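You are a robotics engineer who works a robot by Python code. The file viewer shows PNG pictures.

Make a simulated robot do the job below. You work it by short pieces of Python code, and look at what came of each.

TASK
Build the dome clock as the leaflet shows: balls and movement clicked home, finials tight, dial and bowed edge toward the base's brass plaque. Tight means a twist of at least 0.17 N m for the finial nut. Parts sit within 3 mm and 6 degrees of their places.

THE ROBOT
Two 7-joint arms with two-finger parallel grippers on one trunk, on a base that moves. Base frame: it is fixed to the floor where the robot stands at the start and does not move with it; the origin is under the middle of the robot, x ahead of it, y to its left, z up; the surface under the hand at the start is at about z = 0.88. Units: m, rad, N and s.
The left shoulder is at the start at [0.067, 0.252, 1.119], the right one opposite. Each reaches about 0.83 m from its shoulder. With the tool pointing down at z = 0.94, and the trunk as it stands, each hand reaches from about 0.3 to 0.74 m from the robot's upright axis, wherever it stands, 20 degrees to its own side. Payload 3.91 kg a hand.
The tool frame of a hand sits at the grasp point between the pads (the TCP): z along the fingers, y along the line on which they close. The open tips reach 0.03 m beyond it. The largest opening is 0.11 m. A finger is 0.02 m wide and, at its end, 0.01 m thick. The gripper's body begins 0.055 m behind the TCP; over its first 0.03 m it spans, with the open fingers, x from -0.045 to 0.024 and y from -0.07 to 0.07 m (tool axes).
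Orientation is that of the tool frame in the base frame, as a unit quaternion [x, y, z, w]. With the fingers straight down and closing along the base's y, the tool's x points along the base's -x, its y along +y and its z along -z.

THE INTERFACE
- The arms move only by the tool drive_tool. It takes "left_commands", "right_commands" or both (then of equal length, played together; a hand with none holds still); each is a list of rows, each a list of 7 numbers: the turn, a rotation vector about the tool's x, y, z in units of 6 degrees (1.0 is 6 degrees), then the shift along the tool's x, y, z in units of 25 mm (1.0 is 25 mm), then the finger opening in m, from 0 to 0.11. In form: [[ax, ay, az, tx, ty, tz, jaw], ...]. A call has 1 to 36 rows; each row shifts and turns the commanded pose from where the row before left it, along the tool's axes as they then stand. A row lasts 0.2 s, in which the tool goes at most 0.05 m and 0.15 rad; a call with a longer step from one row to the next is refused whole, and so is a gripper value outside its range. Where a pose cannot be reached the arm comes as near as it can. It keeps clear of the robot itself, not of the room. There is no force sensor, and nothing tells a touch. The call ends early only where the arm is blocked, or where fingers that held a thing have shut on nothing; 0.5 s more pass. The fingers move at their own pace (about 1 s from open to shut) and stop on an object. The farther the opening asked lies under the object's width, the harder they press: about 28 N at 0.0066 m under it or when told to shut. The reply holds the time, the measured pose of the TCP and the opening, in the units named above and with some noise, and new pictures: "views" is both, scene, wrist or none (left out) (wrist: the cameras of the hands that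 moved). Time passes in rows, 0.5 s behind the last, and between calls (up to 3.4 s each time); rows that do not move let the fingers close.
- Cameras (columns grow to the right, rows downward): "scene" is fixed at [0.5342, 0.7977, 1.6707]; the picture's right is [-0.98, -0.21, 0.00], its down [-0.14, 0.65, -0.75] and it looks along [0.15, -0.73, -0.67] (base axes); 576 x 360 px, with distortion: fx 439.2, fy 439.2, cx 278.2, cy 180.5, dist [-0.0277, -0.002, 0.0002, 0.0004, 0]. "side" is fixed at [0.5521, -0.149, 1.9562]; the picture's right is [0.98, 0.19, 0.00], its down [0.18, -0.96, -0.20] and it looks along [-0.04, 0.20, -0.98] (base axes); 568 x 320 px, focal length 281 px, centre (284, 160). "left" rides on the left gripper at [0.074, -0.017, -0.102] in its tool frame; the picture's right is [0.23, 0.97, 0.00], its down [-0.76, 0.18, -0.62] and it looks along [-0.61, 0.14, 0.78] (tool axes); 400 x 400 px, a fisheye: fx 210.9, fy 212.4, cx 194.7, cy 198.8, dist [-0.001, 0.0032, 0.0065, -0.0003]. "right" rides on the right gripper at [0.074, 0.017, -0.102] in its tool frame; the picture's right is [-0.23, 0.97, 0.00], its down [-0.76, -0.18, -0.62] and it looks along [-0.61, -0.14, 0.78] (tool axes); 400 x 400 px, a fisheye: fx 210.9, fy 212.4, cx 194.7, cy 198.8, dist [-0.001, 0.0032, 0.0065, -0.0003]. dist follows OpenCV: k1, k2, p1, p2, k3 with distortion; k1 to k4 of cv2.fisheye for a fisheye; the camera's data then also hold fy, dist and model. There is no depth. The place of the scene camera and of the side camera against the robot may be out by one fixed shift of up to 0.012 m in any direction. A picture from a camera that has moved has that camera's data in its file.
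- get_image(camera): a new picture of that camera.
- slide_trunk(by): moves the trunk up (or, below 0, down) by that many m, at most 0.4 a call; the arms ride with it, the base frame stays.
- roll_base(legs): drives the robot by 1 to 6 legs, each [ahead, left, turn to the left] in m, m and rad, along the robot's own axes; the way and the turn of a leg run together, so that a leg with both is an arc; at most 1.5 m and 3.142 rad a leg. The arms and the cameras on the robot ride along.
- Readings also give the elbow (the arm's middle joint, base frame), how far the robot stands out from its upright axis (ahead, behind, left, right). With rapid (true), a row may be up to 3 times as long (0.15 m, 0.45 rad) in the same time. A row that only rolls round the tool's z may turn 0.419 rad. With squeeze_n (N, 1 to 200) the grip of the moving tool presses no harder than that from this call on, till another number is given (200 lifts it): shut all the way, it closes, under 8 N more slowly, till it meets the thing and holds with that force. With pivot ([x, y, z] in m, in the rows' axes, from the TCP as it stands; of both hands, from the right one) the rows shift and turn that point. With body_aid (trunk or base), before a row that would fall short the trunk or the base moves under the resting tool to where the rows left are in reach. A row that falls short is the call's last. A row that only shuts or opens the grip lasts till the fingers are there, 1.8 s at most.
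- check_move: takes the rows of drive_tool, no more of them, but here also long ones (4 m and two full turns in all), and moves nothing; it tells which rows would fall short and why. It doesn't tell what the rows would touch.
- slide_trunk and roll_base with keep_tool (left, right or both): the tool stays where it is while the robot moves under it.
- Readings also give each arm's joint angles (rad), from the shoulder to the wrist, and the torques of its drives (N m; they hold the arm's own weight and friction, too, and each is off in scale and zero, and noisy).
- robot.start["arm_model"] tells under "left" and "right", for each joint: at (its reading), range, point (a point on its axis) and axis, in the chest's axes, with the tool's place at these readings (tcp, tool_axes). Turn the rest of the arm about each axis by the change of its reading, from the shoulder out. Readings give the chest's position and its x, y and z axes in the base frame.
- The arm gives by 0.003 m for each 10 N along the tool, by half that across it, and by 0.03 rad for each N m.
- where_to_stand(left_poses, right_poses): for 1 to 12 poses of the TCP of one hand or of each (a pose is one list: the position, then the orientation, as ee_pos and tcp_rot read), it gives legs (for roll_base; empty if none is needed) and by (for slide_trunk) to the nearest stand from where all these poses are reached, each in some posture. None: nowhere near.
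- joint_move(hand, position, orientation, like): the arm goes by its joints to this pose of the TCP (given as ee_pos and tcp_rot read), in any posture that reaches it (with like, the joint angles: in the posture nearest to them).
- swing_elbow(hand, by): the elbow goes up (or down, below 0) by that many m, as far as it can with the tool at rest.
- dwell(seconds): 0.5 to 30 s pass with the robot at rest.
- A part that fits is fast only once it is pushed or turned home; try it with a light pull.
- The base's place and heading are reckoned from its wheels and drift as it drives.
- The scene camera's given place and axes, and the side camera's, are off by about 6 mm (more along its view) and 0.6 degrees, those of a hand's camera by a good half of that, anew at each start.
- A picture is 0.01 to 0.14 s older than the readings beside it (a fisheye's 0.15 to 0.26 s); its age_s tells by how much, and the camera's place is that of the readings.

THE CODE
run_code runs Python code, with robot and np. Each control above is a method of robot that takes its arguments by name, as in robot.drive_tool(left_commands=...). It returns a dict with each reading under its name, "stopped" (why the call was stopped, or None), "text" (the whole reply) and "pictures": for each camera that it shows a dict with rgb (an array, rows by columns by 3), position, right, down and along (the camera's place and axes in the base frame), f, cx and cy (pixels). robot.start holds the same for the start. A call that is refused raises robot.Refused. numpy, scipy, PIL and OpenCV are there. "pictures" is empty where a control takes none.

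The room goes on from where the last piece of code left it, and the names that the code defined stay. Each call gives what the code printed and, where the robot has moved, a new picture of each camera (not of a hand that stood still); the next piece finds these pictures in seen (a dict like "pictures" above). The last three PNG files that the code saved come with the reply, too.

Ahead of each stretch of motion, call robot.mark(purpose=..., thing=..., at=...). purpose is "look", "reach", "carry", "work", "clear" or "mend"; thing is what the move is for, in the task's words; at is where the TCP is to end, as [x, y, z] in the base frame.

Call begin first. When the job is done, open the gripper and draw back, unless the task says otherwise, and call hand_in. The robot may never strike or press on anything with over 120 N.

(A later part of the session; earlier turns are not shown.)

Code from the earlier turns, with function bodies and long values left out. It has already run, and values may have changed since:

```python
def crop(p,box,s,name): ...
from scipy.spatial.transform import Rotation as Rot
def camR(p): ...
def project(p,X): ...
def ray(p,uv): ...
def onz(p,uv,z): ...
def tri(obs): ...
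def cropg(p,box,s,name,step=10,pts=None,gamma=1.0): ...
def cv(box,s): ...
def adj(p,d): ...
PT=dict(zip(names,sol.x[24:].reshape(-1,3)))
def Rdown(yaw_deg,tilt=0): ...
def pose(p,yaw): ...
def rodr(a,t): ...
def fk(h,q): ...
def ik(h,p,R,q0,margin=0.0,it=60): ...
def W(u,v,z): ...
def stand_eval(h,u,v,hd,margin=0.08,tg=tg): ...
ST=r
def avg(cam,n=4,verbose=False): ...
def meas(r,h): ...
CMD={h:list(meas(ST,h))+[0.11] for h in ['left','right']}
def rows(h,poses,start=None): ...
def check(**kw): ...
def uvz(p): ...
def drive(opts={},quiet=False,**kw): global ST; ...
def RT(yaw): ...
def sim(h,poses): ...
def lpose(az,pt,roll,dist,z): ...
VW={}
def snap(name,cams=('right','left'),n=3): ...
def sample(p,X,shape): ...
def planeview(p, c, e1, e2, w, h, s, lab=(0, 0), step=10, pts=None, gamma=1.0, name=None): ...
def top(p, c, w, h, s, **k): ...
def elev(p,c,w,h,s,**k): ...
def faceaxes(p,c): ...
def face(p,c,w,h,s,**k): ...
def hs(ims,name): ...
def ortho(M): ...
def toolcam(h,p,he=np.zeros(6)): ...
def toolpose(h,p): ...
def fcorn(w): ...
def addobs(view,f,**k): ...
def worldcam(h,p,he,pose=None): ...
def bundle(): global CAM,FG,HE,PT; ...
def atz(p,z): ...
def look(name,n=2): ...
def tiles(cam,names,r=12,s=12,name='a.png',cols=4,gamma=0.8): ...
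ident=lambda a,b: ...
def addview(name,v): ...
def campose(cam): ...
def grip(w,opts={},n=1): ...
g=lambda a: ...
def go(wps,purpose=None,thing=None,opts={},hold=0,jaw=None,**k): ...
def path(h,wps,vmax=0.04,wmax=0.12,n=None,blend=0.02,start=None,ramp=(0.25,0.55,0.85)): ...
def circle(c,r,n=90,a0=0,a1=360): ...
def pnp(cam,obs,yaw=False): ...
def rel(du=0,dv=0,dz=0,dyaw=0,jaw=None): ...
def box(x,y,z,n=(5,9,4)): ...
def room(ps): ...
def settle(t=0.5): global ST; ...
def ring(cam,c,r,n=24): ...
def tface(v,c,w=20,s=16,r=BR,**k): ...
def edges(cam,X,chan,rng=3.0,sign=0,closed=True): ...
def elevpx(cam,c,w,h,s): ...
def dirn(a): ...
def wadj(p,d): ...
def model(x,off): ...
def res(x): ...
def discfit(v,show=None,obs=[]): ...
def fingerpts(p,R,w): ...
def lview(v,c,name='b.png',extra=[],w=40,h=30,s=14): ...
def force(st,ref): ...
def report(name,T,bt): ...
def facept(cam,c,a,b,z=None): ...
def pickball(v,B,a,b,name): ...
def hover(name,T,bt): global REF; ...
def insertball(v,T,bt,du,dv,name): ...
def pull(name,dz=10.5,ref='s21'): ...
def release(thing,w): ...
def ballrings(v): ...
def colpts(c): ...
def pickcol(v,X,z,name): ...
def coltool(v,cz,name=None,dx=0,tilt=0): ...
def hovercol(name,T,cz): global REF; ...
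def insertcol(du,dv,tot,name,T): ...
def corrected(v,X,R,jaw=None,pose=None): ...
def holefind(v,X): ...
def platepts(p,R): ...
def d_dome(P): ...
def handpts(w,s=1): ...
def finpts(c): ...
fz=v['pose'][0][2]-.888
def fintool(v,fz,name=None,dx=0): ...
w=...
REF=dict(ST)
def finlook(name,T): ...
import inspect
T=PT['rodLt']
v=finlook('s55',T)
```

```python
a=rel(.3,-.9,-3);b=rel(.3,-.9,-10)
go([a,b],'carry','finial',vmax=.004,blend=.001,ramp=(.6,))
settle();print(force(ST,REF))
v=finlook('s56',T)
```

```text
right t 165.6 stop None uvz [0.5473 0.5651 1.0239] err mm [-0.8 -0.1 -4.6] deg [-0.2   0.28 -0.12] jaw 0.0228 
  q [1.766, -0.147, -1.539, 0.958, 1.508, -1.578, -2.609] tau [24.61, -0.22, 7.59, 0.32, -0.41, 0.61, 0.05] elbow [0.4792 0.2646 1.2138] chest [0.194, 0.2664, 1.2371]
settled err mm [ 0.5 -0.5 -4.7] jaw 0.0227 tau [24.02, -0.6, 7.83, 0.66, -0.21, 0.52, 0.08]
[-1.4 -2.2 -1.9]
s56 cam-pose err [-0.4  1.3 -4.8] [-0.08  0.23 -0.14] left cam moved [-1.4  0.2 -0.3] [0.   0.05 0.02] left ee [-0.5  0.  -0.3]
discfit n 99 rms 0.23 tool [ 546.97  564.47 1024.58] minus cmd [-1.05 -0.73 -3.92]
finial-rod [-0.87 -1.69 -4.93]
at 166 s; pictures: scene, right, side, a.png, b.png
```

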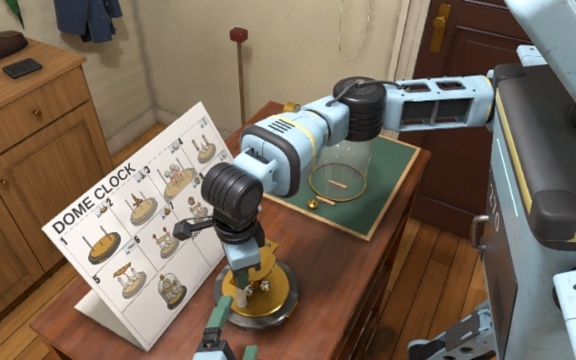

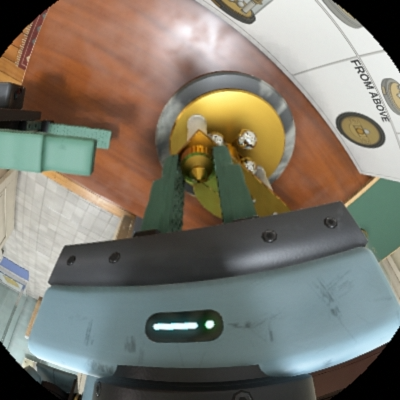

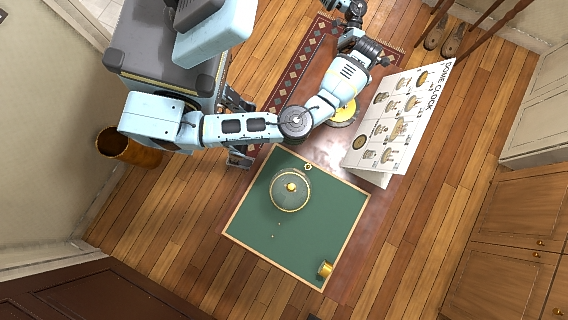

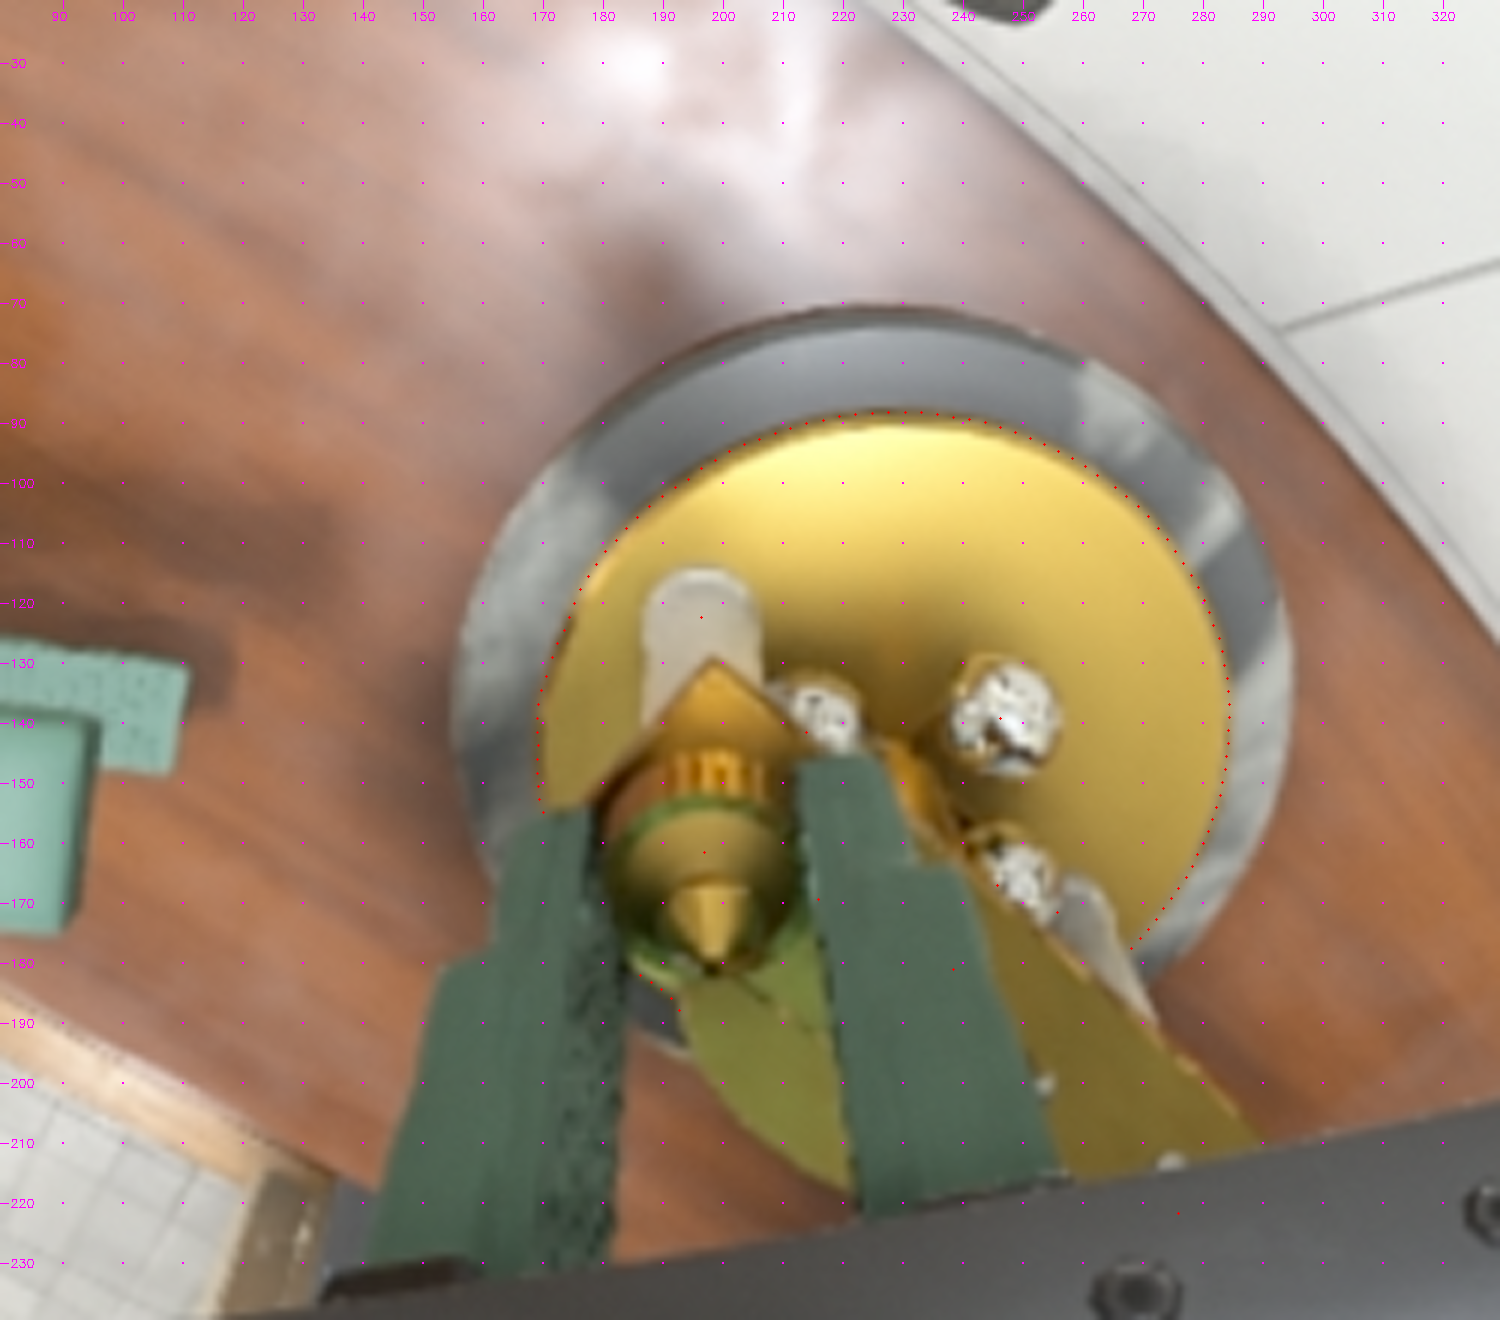

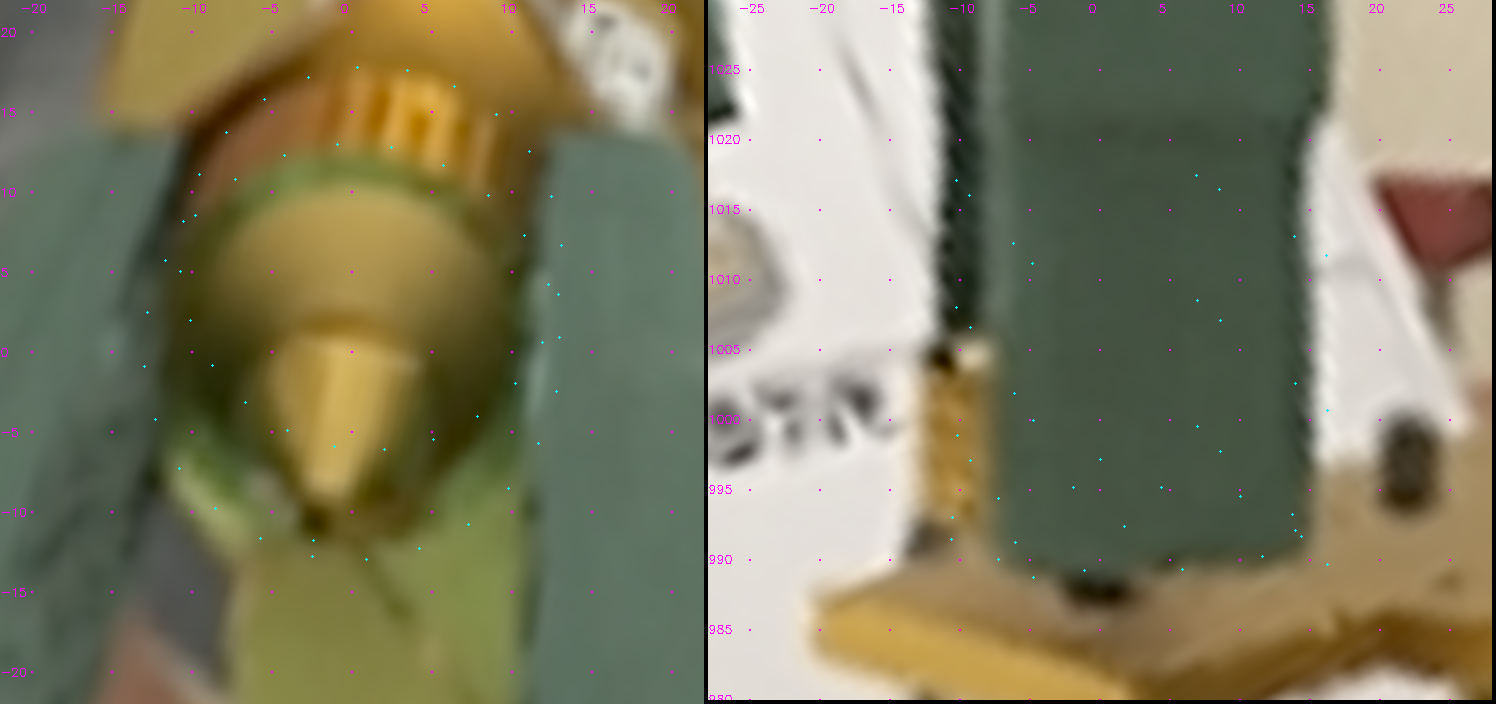

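```python
REF2=ST
b=rel(.3,.3,-3)
go([b],'work','finial',n=2,ramp=(1,))
settle();print(force(ST,REF),force(ST,REF2))
v=finlook('s57',T)
```

```text
right t 166.8 stop None uvz [0.5487 0.5648 1.0231] err mm [ 0.4 -0.7 -2.4] deg [-0.13  0.19 -0.23] jaw 0.0227 
  q [1.765, -0.15, -1.539, 0.951, 1.506, -1.576, -2.611] tau [22.85, -1.03, 7.33, 0.84, -0.2, 0.85, 0.02] elbow [0.4777 0.2649 1.2128] chest [0.1923, 0.2668, 1.2355]
settled err mm [ 0.4 -0.7 -2.4] jaw 0.0227 tau [22.35, -1.31, 7.14, 0.66, -0.24, 0.87, -0.06]
[-1.7 -4.   1.8] [-0.3 -1.8  3.7]
s57 cam-pose err [-0.8  0.8 -2. ] [-0.21  0.16 -0.14] left cam moved [-1.6 -0.2 -0.7] [0.01 0.08 0.02] left ee [-0.8 -0.3 -0.7]
discfit n 99 rms 0.18 tool [ 547.14  564.99 1024.33] minus cmd [-1.18 -0.5  -1.17]
finial-rod [-0.68 -1.2  -5.18]
at 167 s; pictures: scene, side, a.png, b.png
```

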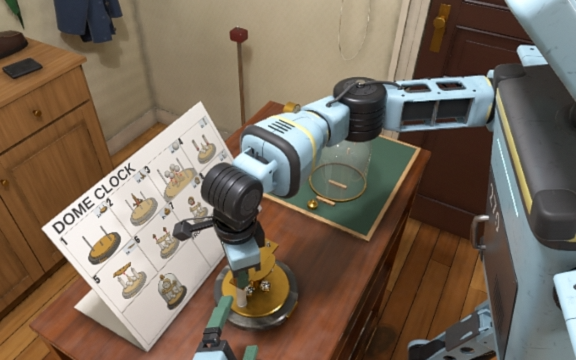

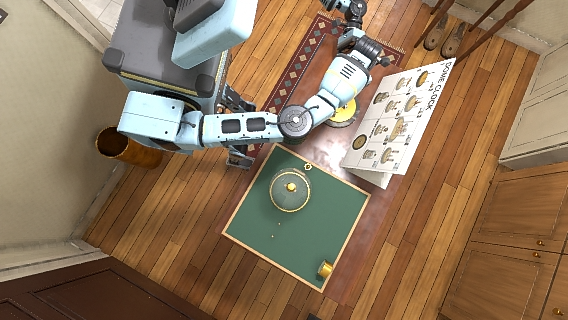

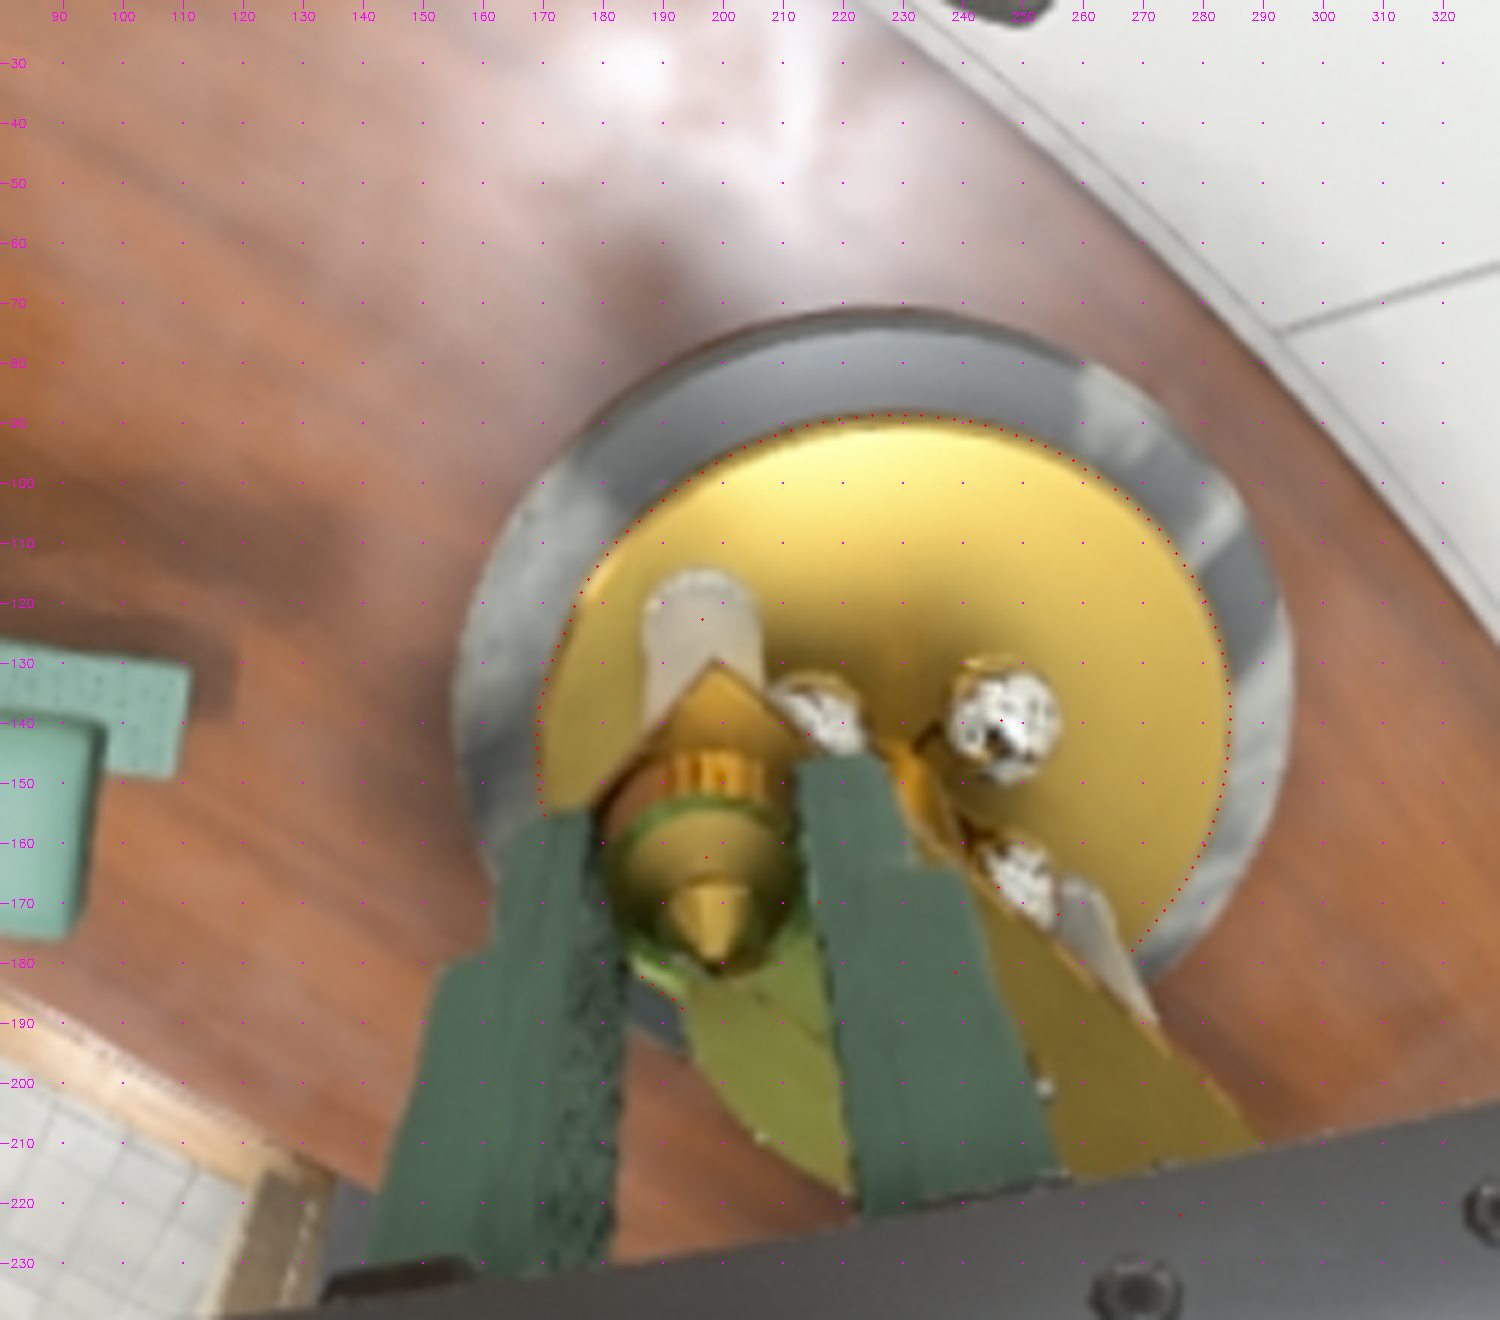

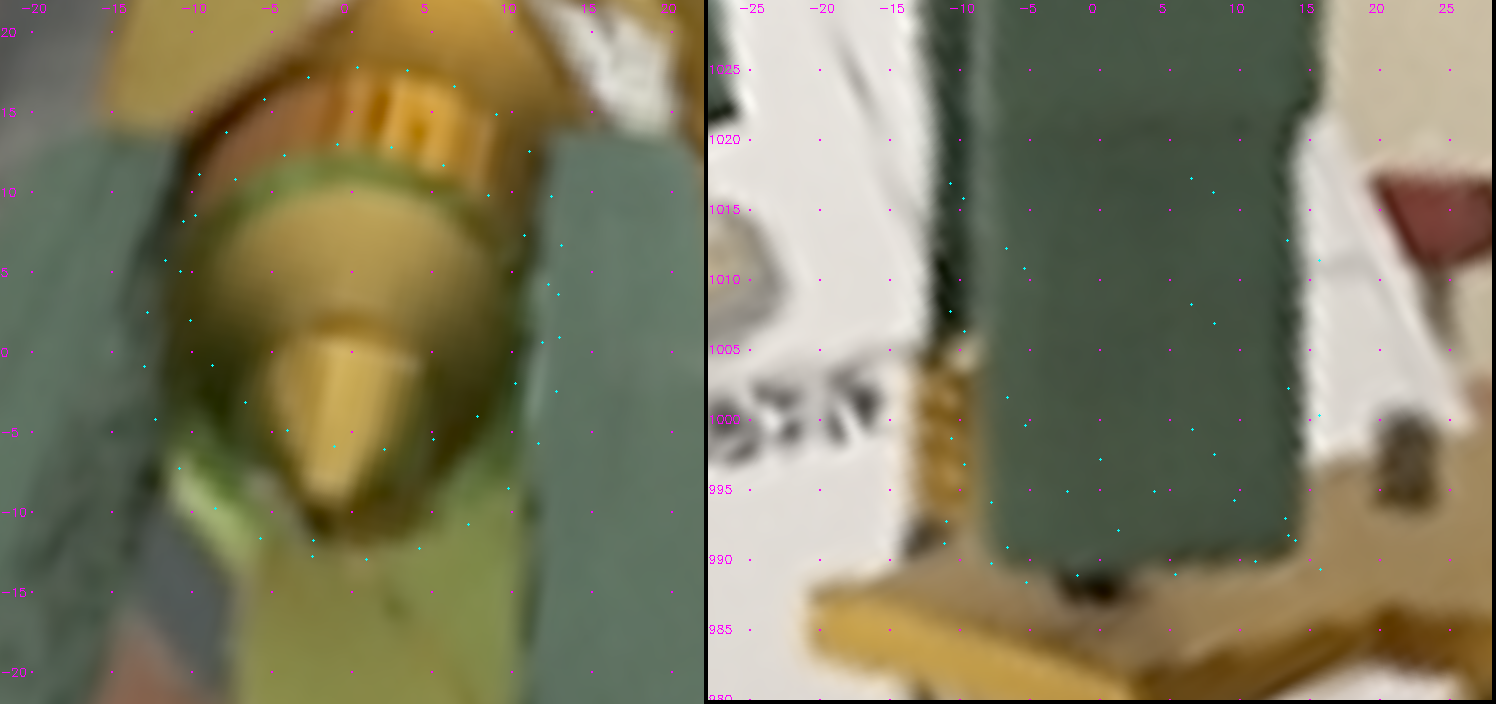

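```python
def screw(deg,dz,du=0,dv=0,ex=0.0004,step=0.145,mark=True,thing='finial'):
    p,R,j=CMD['right'];n=int(np.ceil(abs(np.radians(deg))/step));c=p+R.apply([ex,0,0]);ps=[]
    for i in range(1,n+1):
        Ri=Rot.from_euler('z',-deg*i/n,degrees=True)*R;s=min(1,i/min(n,3))
        ps.append((c+W(du*s,dv*s,dz*i/n)*1e-3-Ri.apply([ex,0,0]),Ri,j))
    if mark: robot.mark(purpose='work',thing=thing,at=[round(float(x),4) for x in ps[-1][0]])
    r=drive(right=ps)
    if r['stopped']: CMD['right']=list(meas(r,'right'))+[j]
    print('F',force(ST,REF));return r
screw(150,-1.5,du=-.2,dv=-.4)
v=finlook('s58',T)
```

```text
right t 171.5 stop None uvz [0.5492 0.5652 1.0233] err mm [ 0.8 -0.6 -0.7] deg [-0.18  0.15  0.18] jaw 0.0223 
  q [1.726, -0.159, -1.466, 0.941, 1.428, -1.616, -0.01] tau [20.53, -1.73, 6.34, 1.44, 0.1, 0.49, 0.12] elbow [0.4745 0.2665 1.2033] chest [0.1926, 0.2669, 1.2354]
F [ 0.5 -2.3  4.1]
s58 cam-pose err [ 0.2  1.9 -0.7] [-0.18  0.12  0.22] left cam moved [-1.5 -0.2 -0.6] [0.01 0.08 0.01] left ee [-0.7 -0.4 -0.7]
discfit n 115 rms 0.26 tool [ 549.3   567.68 1022.19] minus cmd [ 0.88  1.87 -1.81]
finial-rod [ 1.51  1.48 -7.32]
at 171 s; pictures: scene, right, side, a.png, b.png
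```

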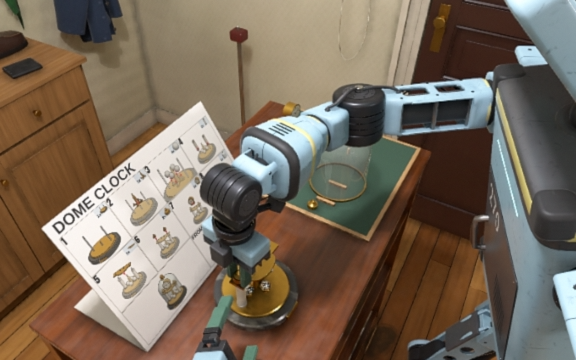

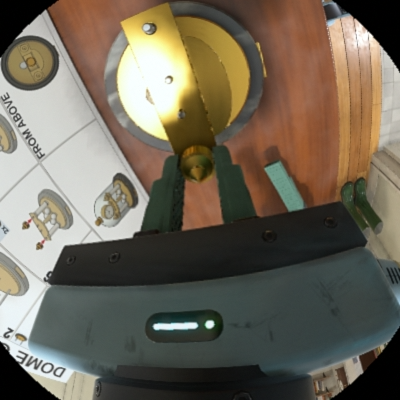

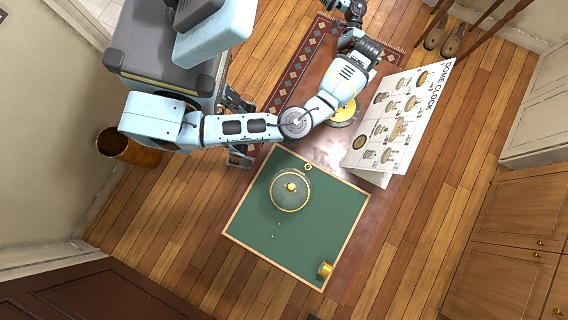

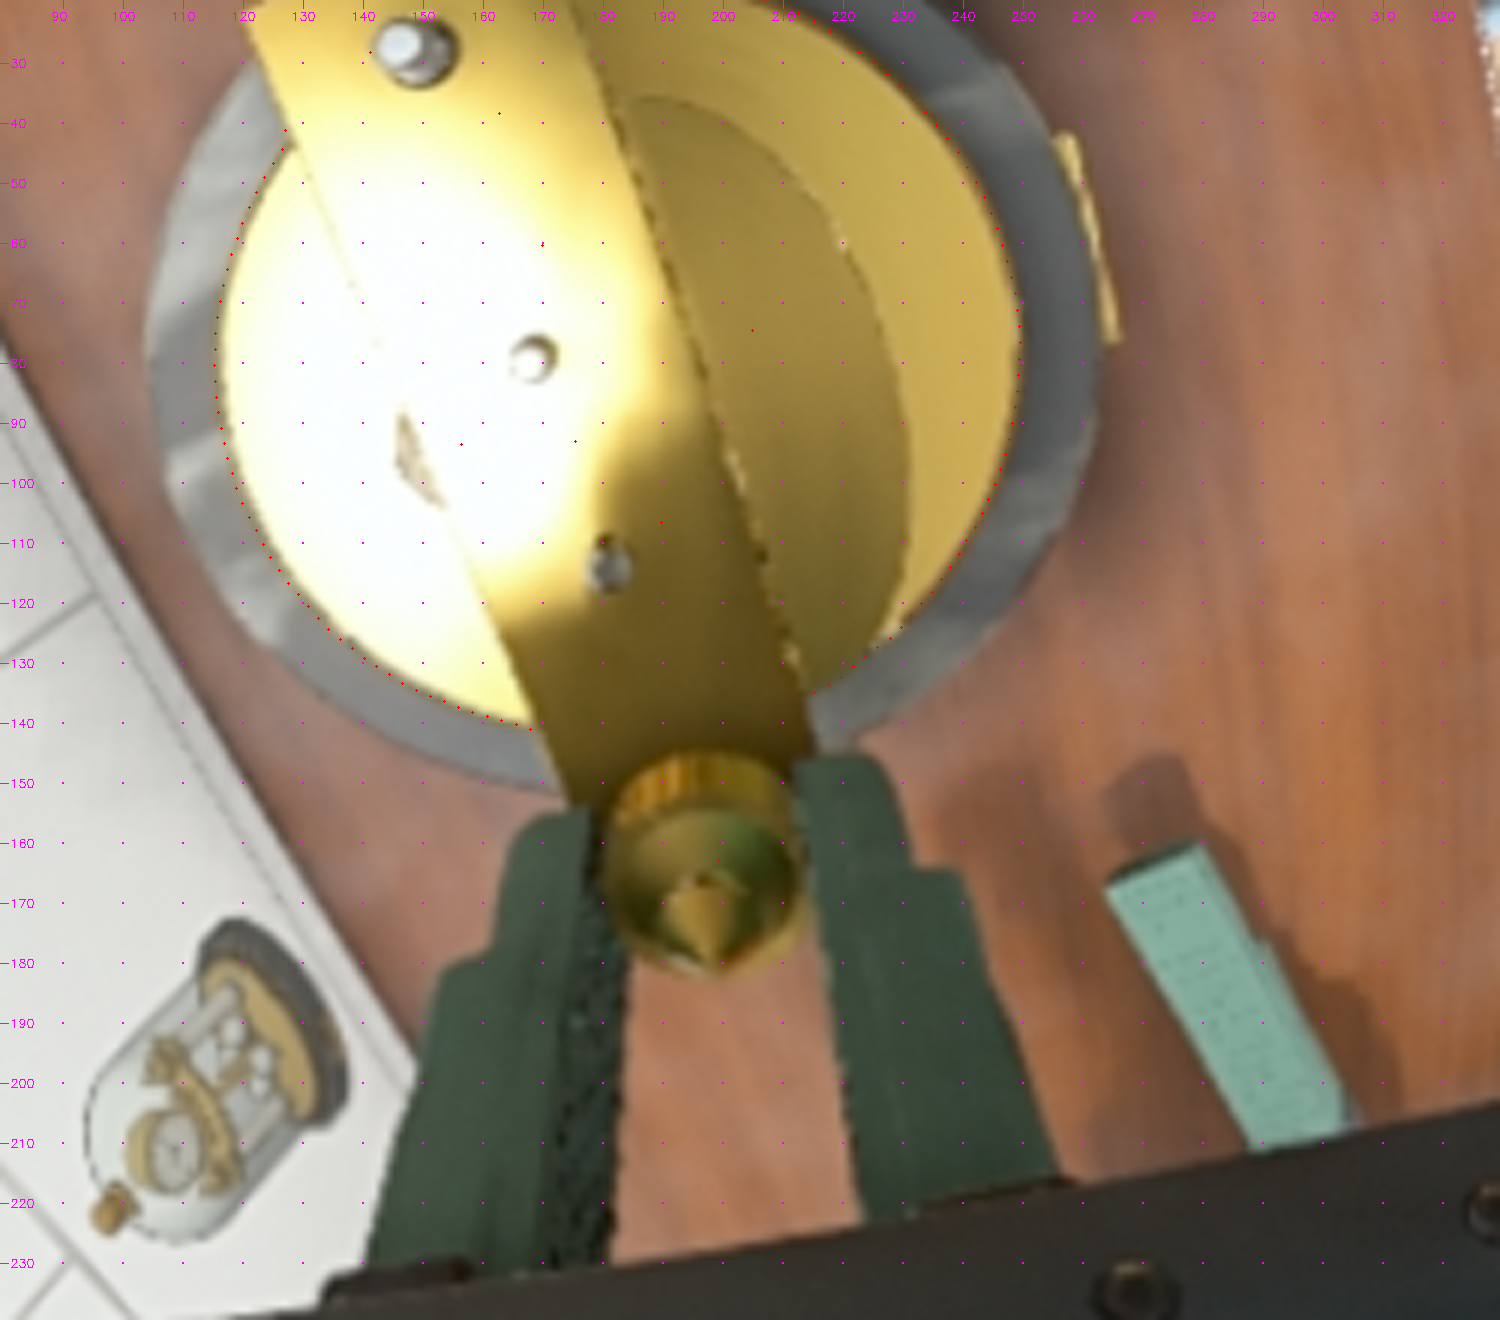

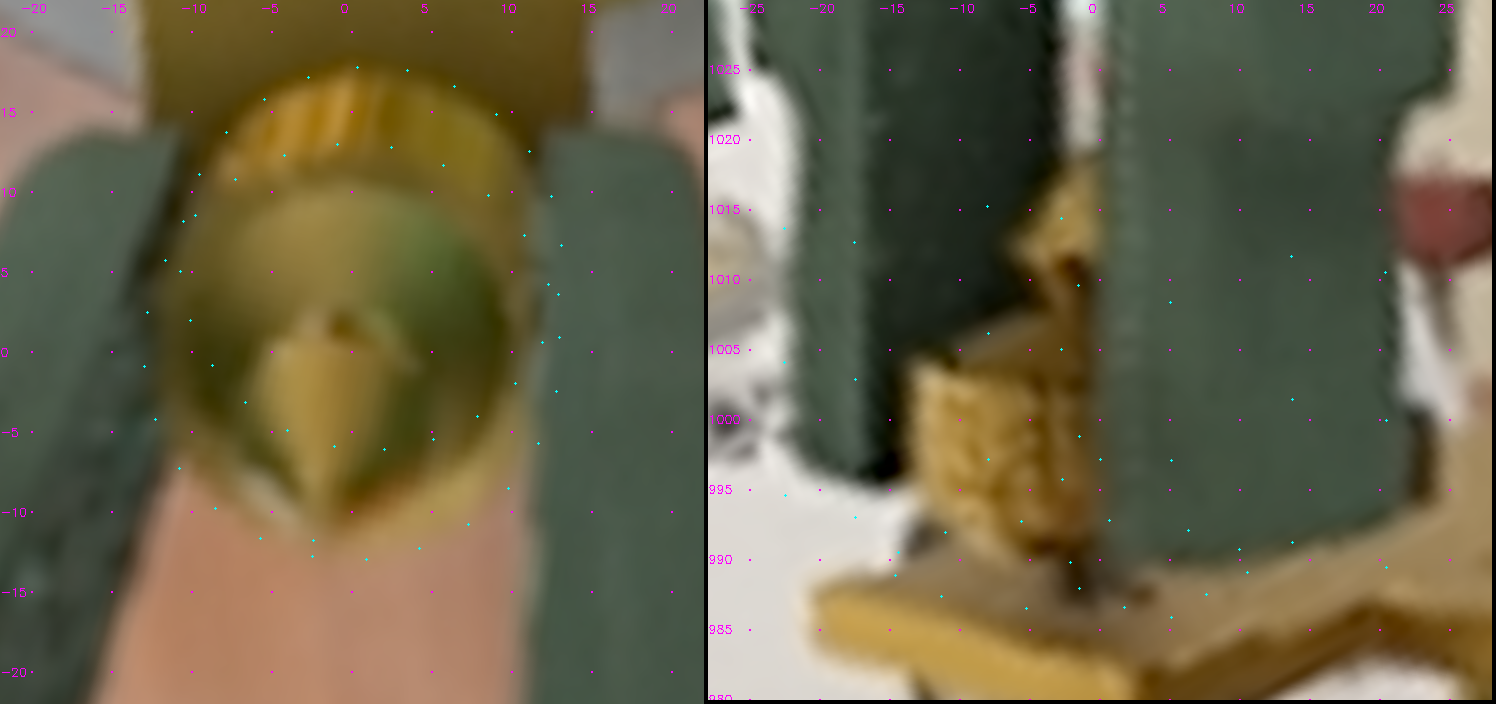

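```python
screw(160,-.5,du=0,dv=-.3)
v=finlook('s59',T)
for k in ['s56','s57','s58','s59']: print(k,uvz(toolpose('right',VW[k]['right'])[0])*1e3,uvz(VW[k]['pose'][0])*1e3)
```

```text
right t 175.8 stop None uvz [0.5493 0.5647 1.0221] err mm [ 0.8 -0.  -1.4] deg [-0.16 -0.04  0.03] jaw 0.0223 
  q [1.681, -0.154, -1.388, 0.962, 1.337, -1.66, 2.787] tau [20.5, -3.06, 6.17, 2.06, 0.25, 0.45, 0.06] elbow [0.4783 0.2652 1.1912] chest [0.1925, 0.2668, 1.2355]
F [ 1.6 -2.4  3.6]
s59 cam-pose err [ 0.4  1.2 -0.5] [-0.02 -0.18 -0.07] left cam moved [-1.5 -0.1 -0.4] [0.02 0.05 0.03] left ee [-0.7 -0.3 -0.4]
discfit n 102 rms 0.17 tool [ 550.41  564.63 1022.97] minus cmd [ 1.96 -0.09 -0.53]
finial-rod [ 2.76 -1.51 -6.54]
s56 [ 547.6369  566.5334 1023.7083] [ 548.0946  565.5939 1023.7542]
s57 [ 547.5445  566.3391 1023.5377] [ 548.1267  565.5766 1023.3188]
s58 [ 548.6013  567.7555 1023.3166] [ 548.9063  566.477  1023.3083]
s59 [ 548.858   565.884  1023.0169] [ 549.0687  565.2886 1022.5585]
at 176 s; pictures: scene, right, side, a.png, b.png
```

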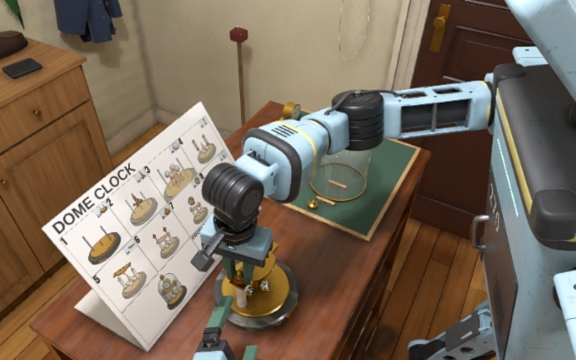

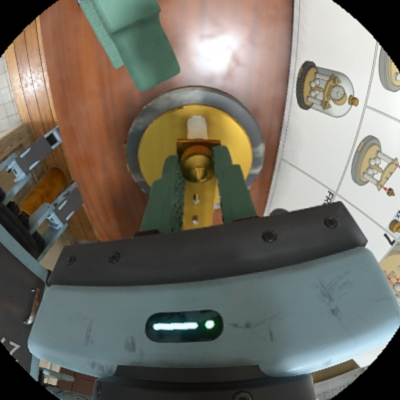

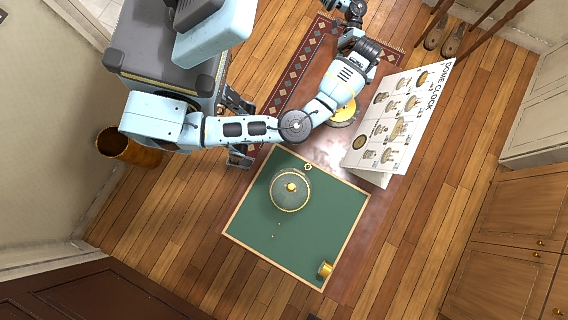

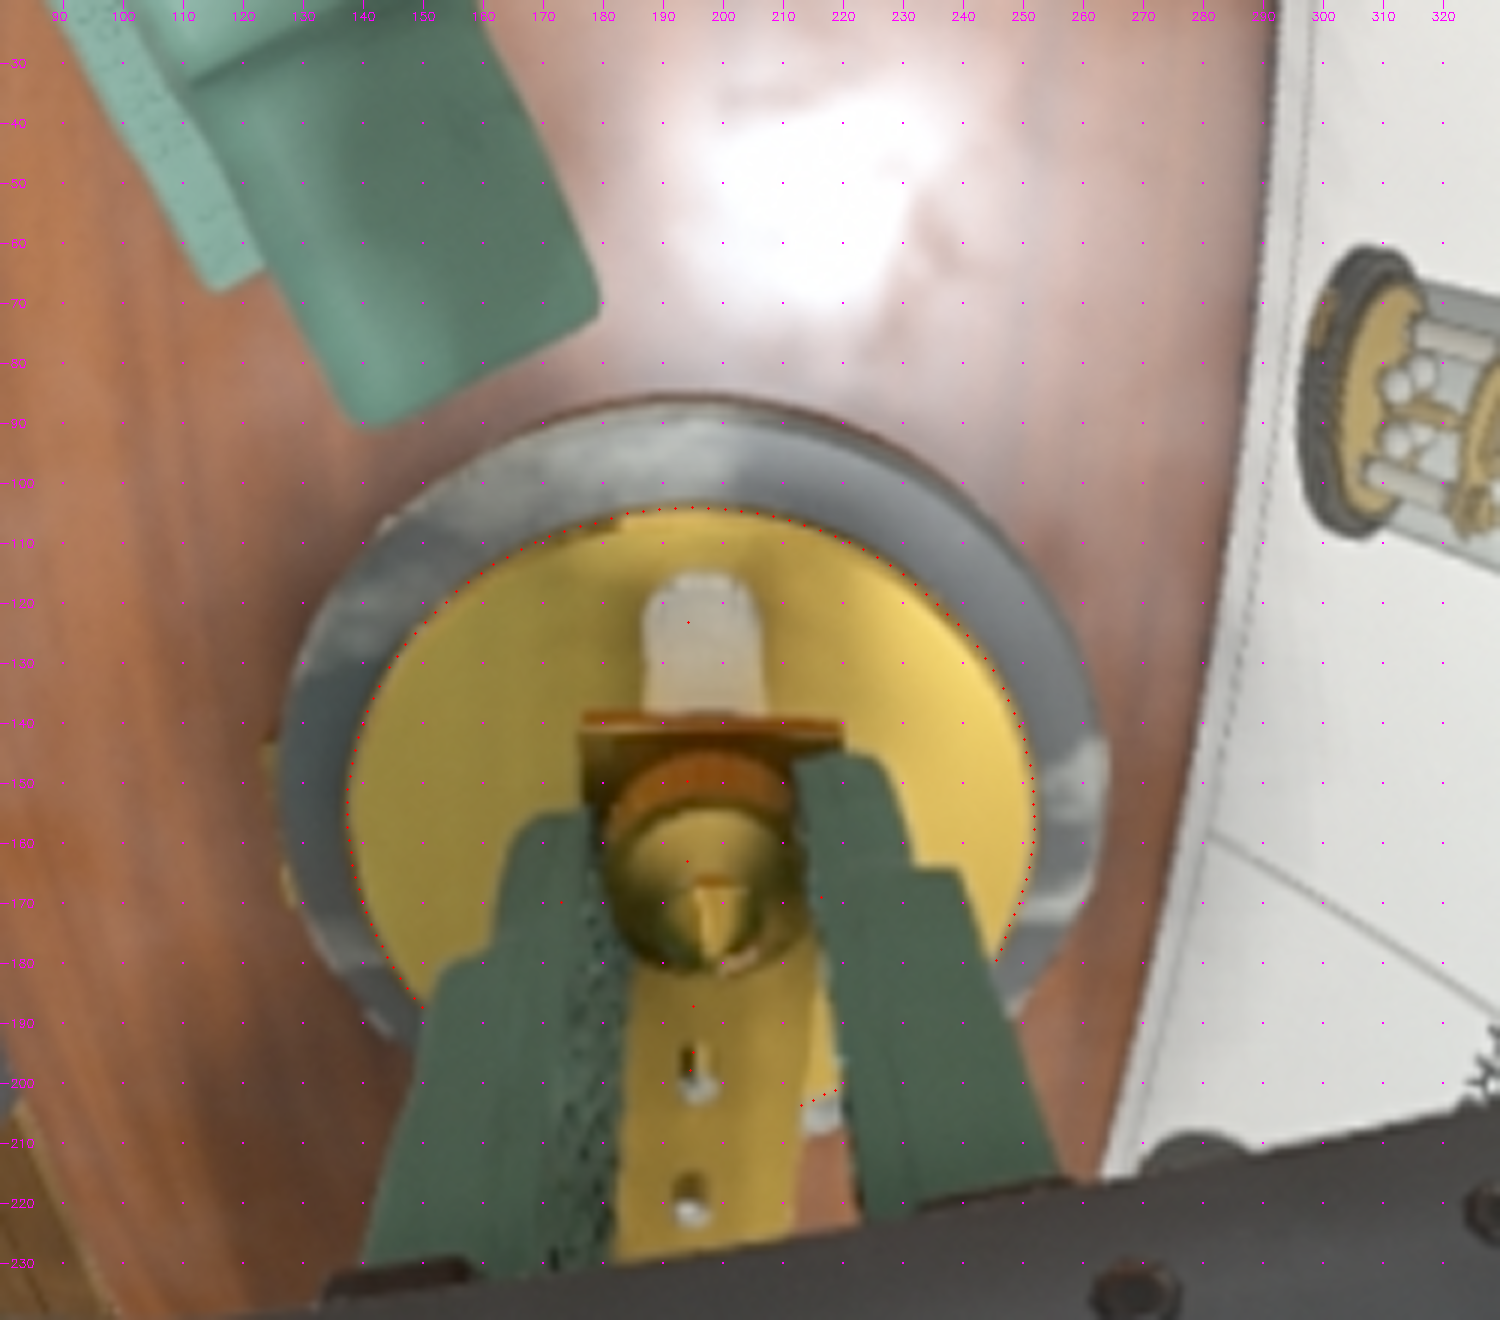

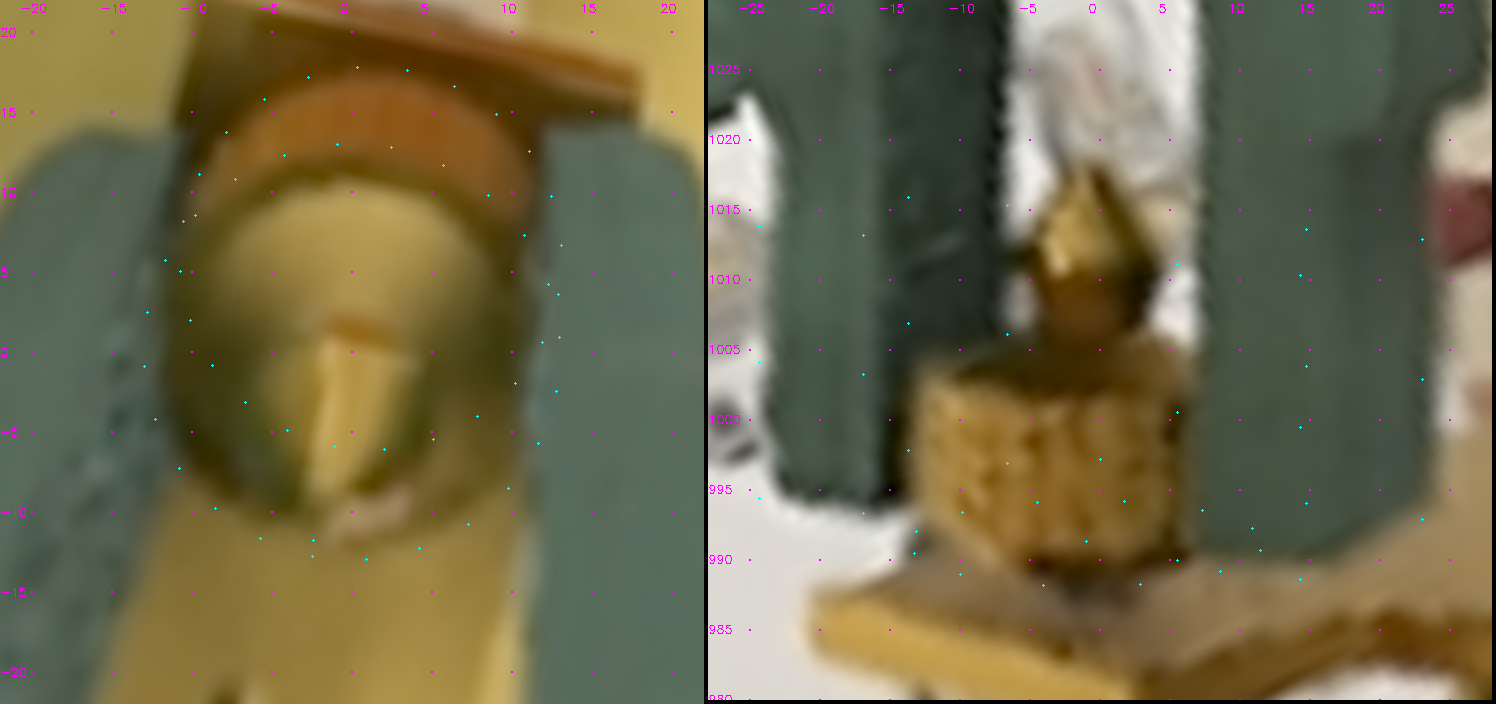

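```python
ims=[elev(VW[k]['L'],atz(T,1.002),18,20,12,step=5,gamma=.8) for k in ['s56','s57','s58','s59']]
hs(ims,'a.png')
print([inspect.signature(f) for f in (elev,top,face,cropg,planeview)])
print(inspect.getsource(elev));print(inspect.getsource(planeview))
```

```text
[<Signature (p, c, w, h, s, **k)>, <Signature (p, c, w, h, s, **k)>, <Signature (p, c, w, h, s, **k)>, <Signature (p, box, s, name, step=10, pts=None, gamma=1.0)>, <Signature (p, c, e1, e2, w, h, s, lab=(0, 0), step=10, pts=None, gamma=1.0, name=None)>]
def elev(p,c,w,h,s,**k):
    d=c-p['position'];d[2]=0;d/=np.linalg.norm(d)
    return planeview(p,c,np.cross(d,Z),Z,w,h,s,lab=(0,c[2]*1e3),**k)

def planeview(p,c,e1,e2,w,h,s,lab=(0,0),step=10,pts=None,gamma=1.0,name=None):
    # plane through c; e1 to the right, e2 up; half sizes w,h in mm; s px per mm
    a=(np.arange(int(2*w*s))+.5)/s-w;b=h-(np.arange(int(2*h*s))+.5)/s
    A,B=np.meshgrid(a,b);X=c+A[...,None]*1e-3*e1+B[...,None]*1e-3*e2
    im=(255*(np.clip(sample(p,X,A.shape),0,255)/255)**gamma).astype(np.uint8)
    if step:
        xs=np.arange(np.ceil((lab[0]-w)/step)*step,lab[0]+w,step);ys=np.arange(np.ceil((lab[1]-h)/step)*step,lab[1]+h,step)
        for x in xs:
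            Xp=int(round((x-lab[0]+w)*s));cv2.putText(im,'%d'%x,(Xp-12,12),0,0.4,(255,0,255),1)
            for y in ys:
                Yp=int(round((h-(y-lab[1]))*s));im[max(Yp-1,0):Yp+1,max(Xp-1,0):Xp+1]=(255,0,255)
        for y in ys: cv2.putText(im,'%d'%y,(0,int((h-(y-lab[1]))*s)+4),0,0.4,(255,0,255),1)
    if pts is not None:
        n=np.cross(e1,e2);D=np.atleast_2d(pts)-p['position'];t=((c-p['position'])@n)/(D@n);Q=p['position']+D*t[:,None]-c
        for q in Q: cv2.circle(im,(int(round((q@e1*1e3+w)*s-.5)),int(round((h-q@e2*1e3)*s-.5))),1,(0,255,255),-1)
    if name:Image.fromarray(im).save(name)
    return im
at 176 s; pictures: a.png
```

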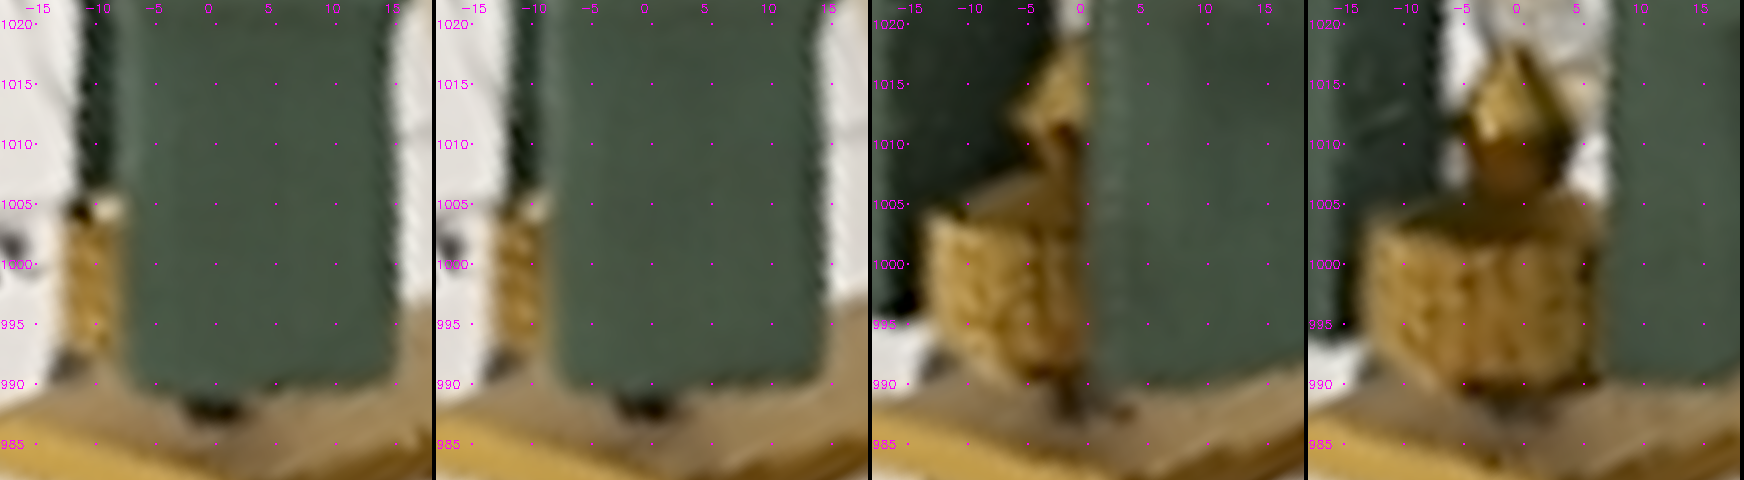

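```python
def rewind(deg,dz=0,du=0,dv=0,w=.032):
    p,R,j=CMD['right'];p=p+W(du,dv,dz)*1e-3
    robot.mark(purpose='reach',thing='finial',at=[round(float(x),4) for x in p])
    n=int(np.ceil(np.radians(deg)/.4))
    ps=[(p,R,w),(p,R,w)]+[(p,Rot.from_euler('z',deg*i/n,degrees=True)*R,w) for i in range(1,n+1)]
    return drive(right=ps)
print(np.degrees(CMD['right'][1].apply([0,0,1.])[:2]))
rewind(320,dz=3.5,du=-.3)
print(force(ST,REF))
v=finlook('s60',T)
```

```text
[0. 0.]
right t 179.4 stop None uvz [0.5472 0.5651 1.0248] err mm [-0.9  0.4 -2.2] deg [-0.16  0.01  0.43] jaw 0.0314 
  q [1.761, -0.147, -1.529, 0.96, 1.494, -1.583, -2.794] tau [22.44, -0.65, 7.32, 0.4, 0.0, 0.05, 0.07] elbow [0.479  0.2644 1.2147] chest [0.1928, 0.2672, 1.2355]
[-0.1  0.1 -0.2]
s60 cam-pose err [-1.4  1.8 -3. ] [-0.1  -0.02  0.47] left cam moved [-1.3  0.4 -0.5] [0.   0.06 0.03] left ee [-0.6  0.2 -0.5]
discfit n 102 rms 0.22 tool [ 546.05  564.71 1025.47] minus cmd [-2.1  -0.01 -1.53]
finial-rod [-1.66 -1.46 -4.04]
at 179 s; pictures: scene, right, side, a.png, b.png
```

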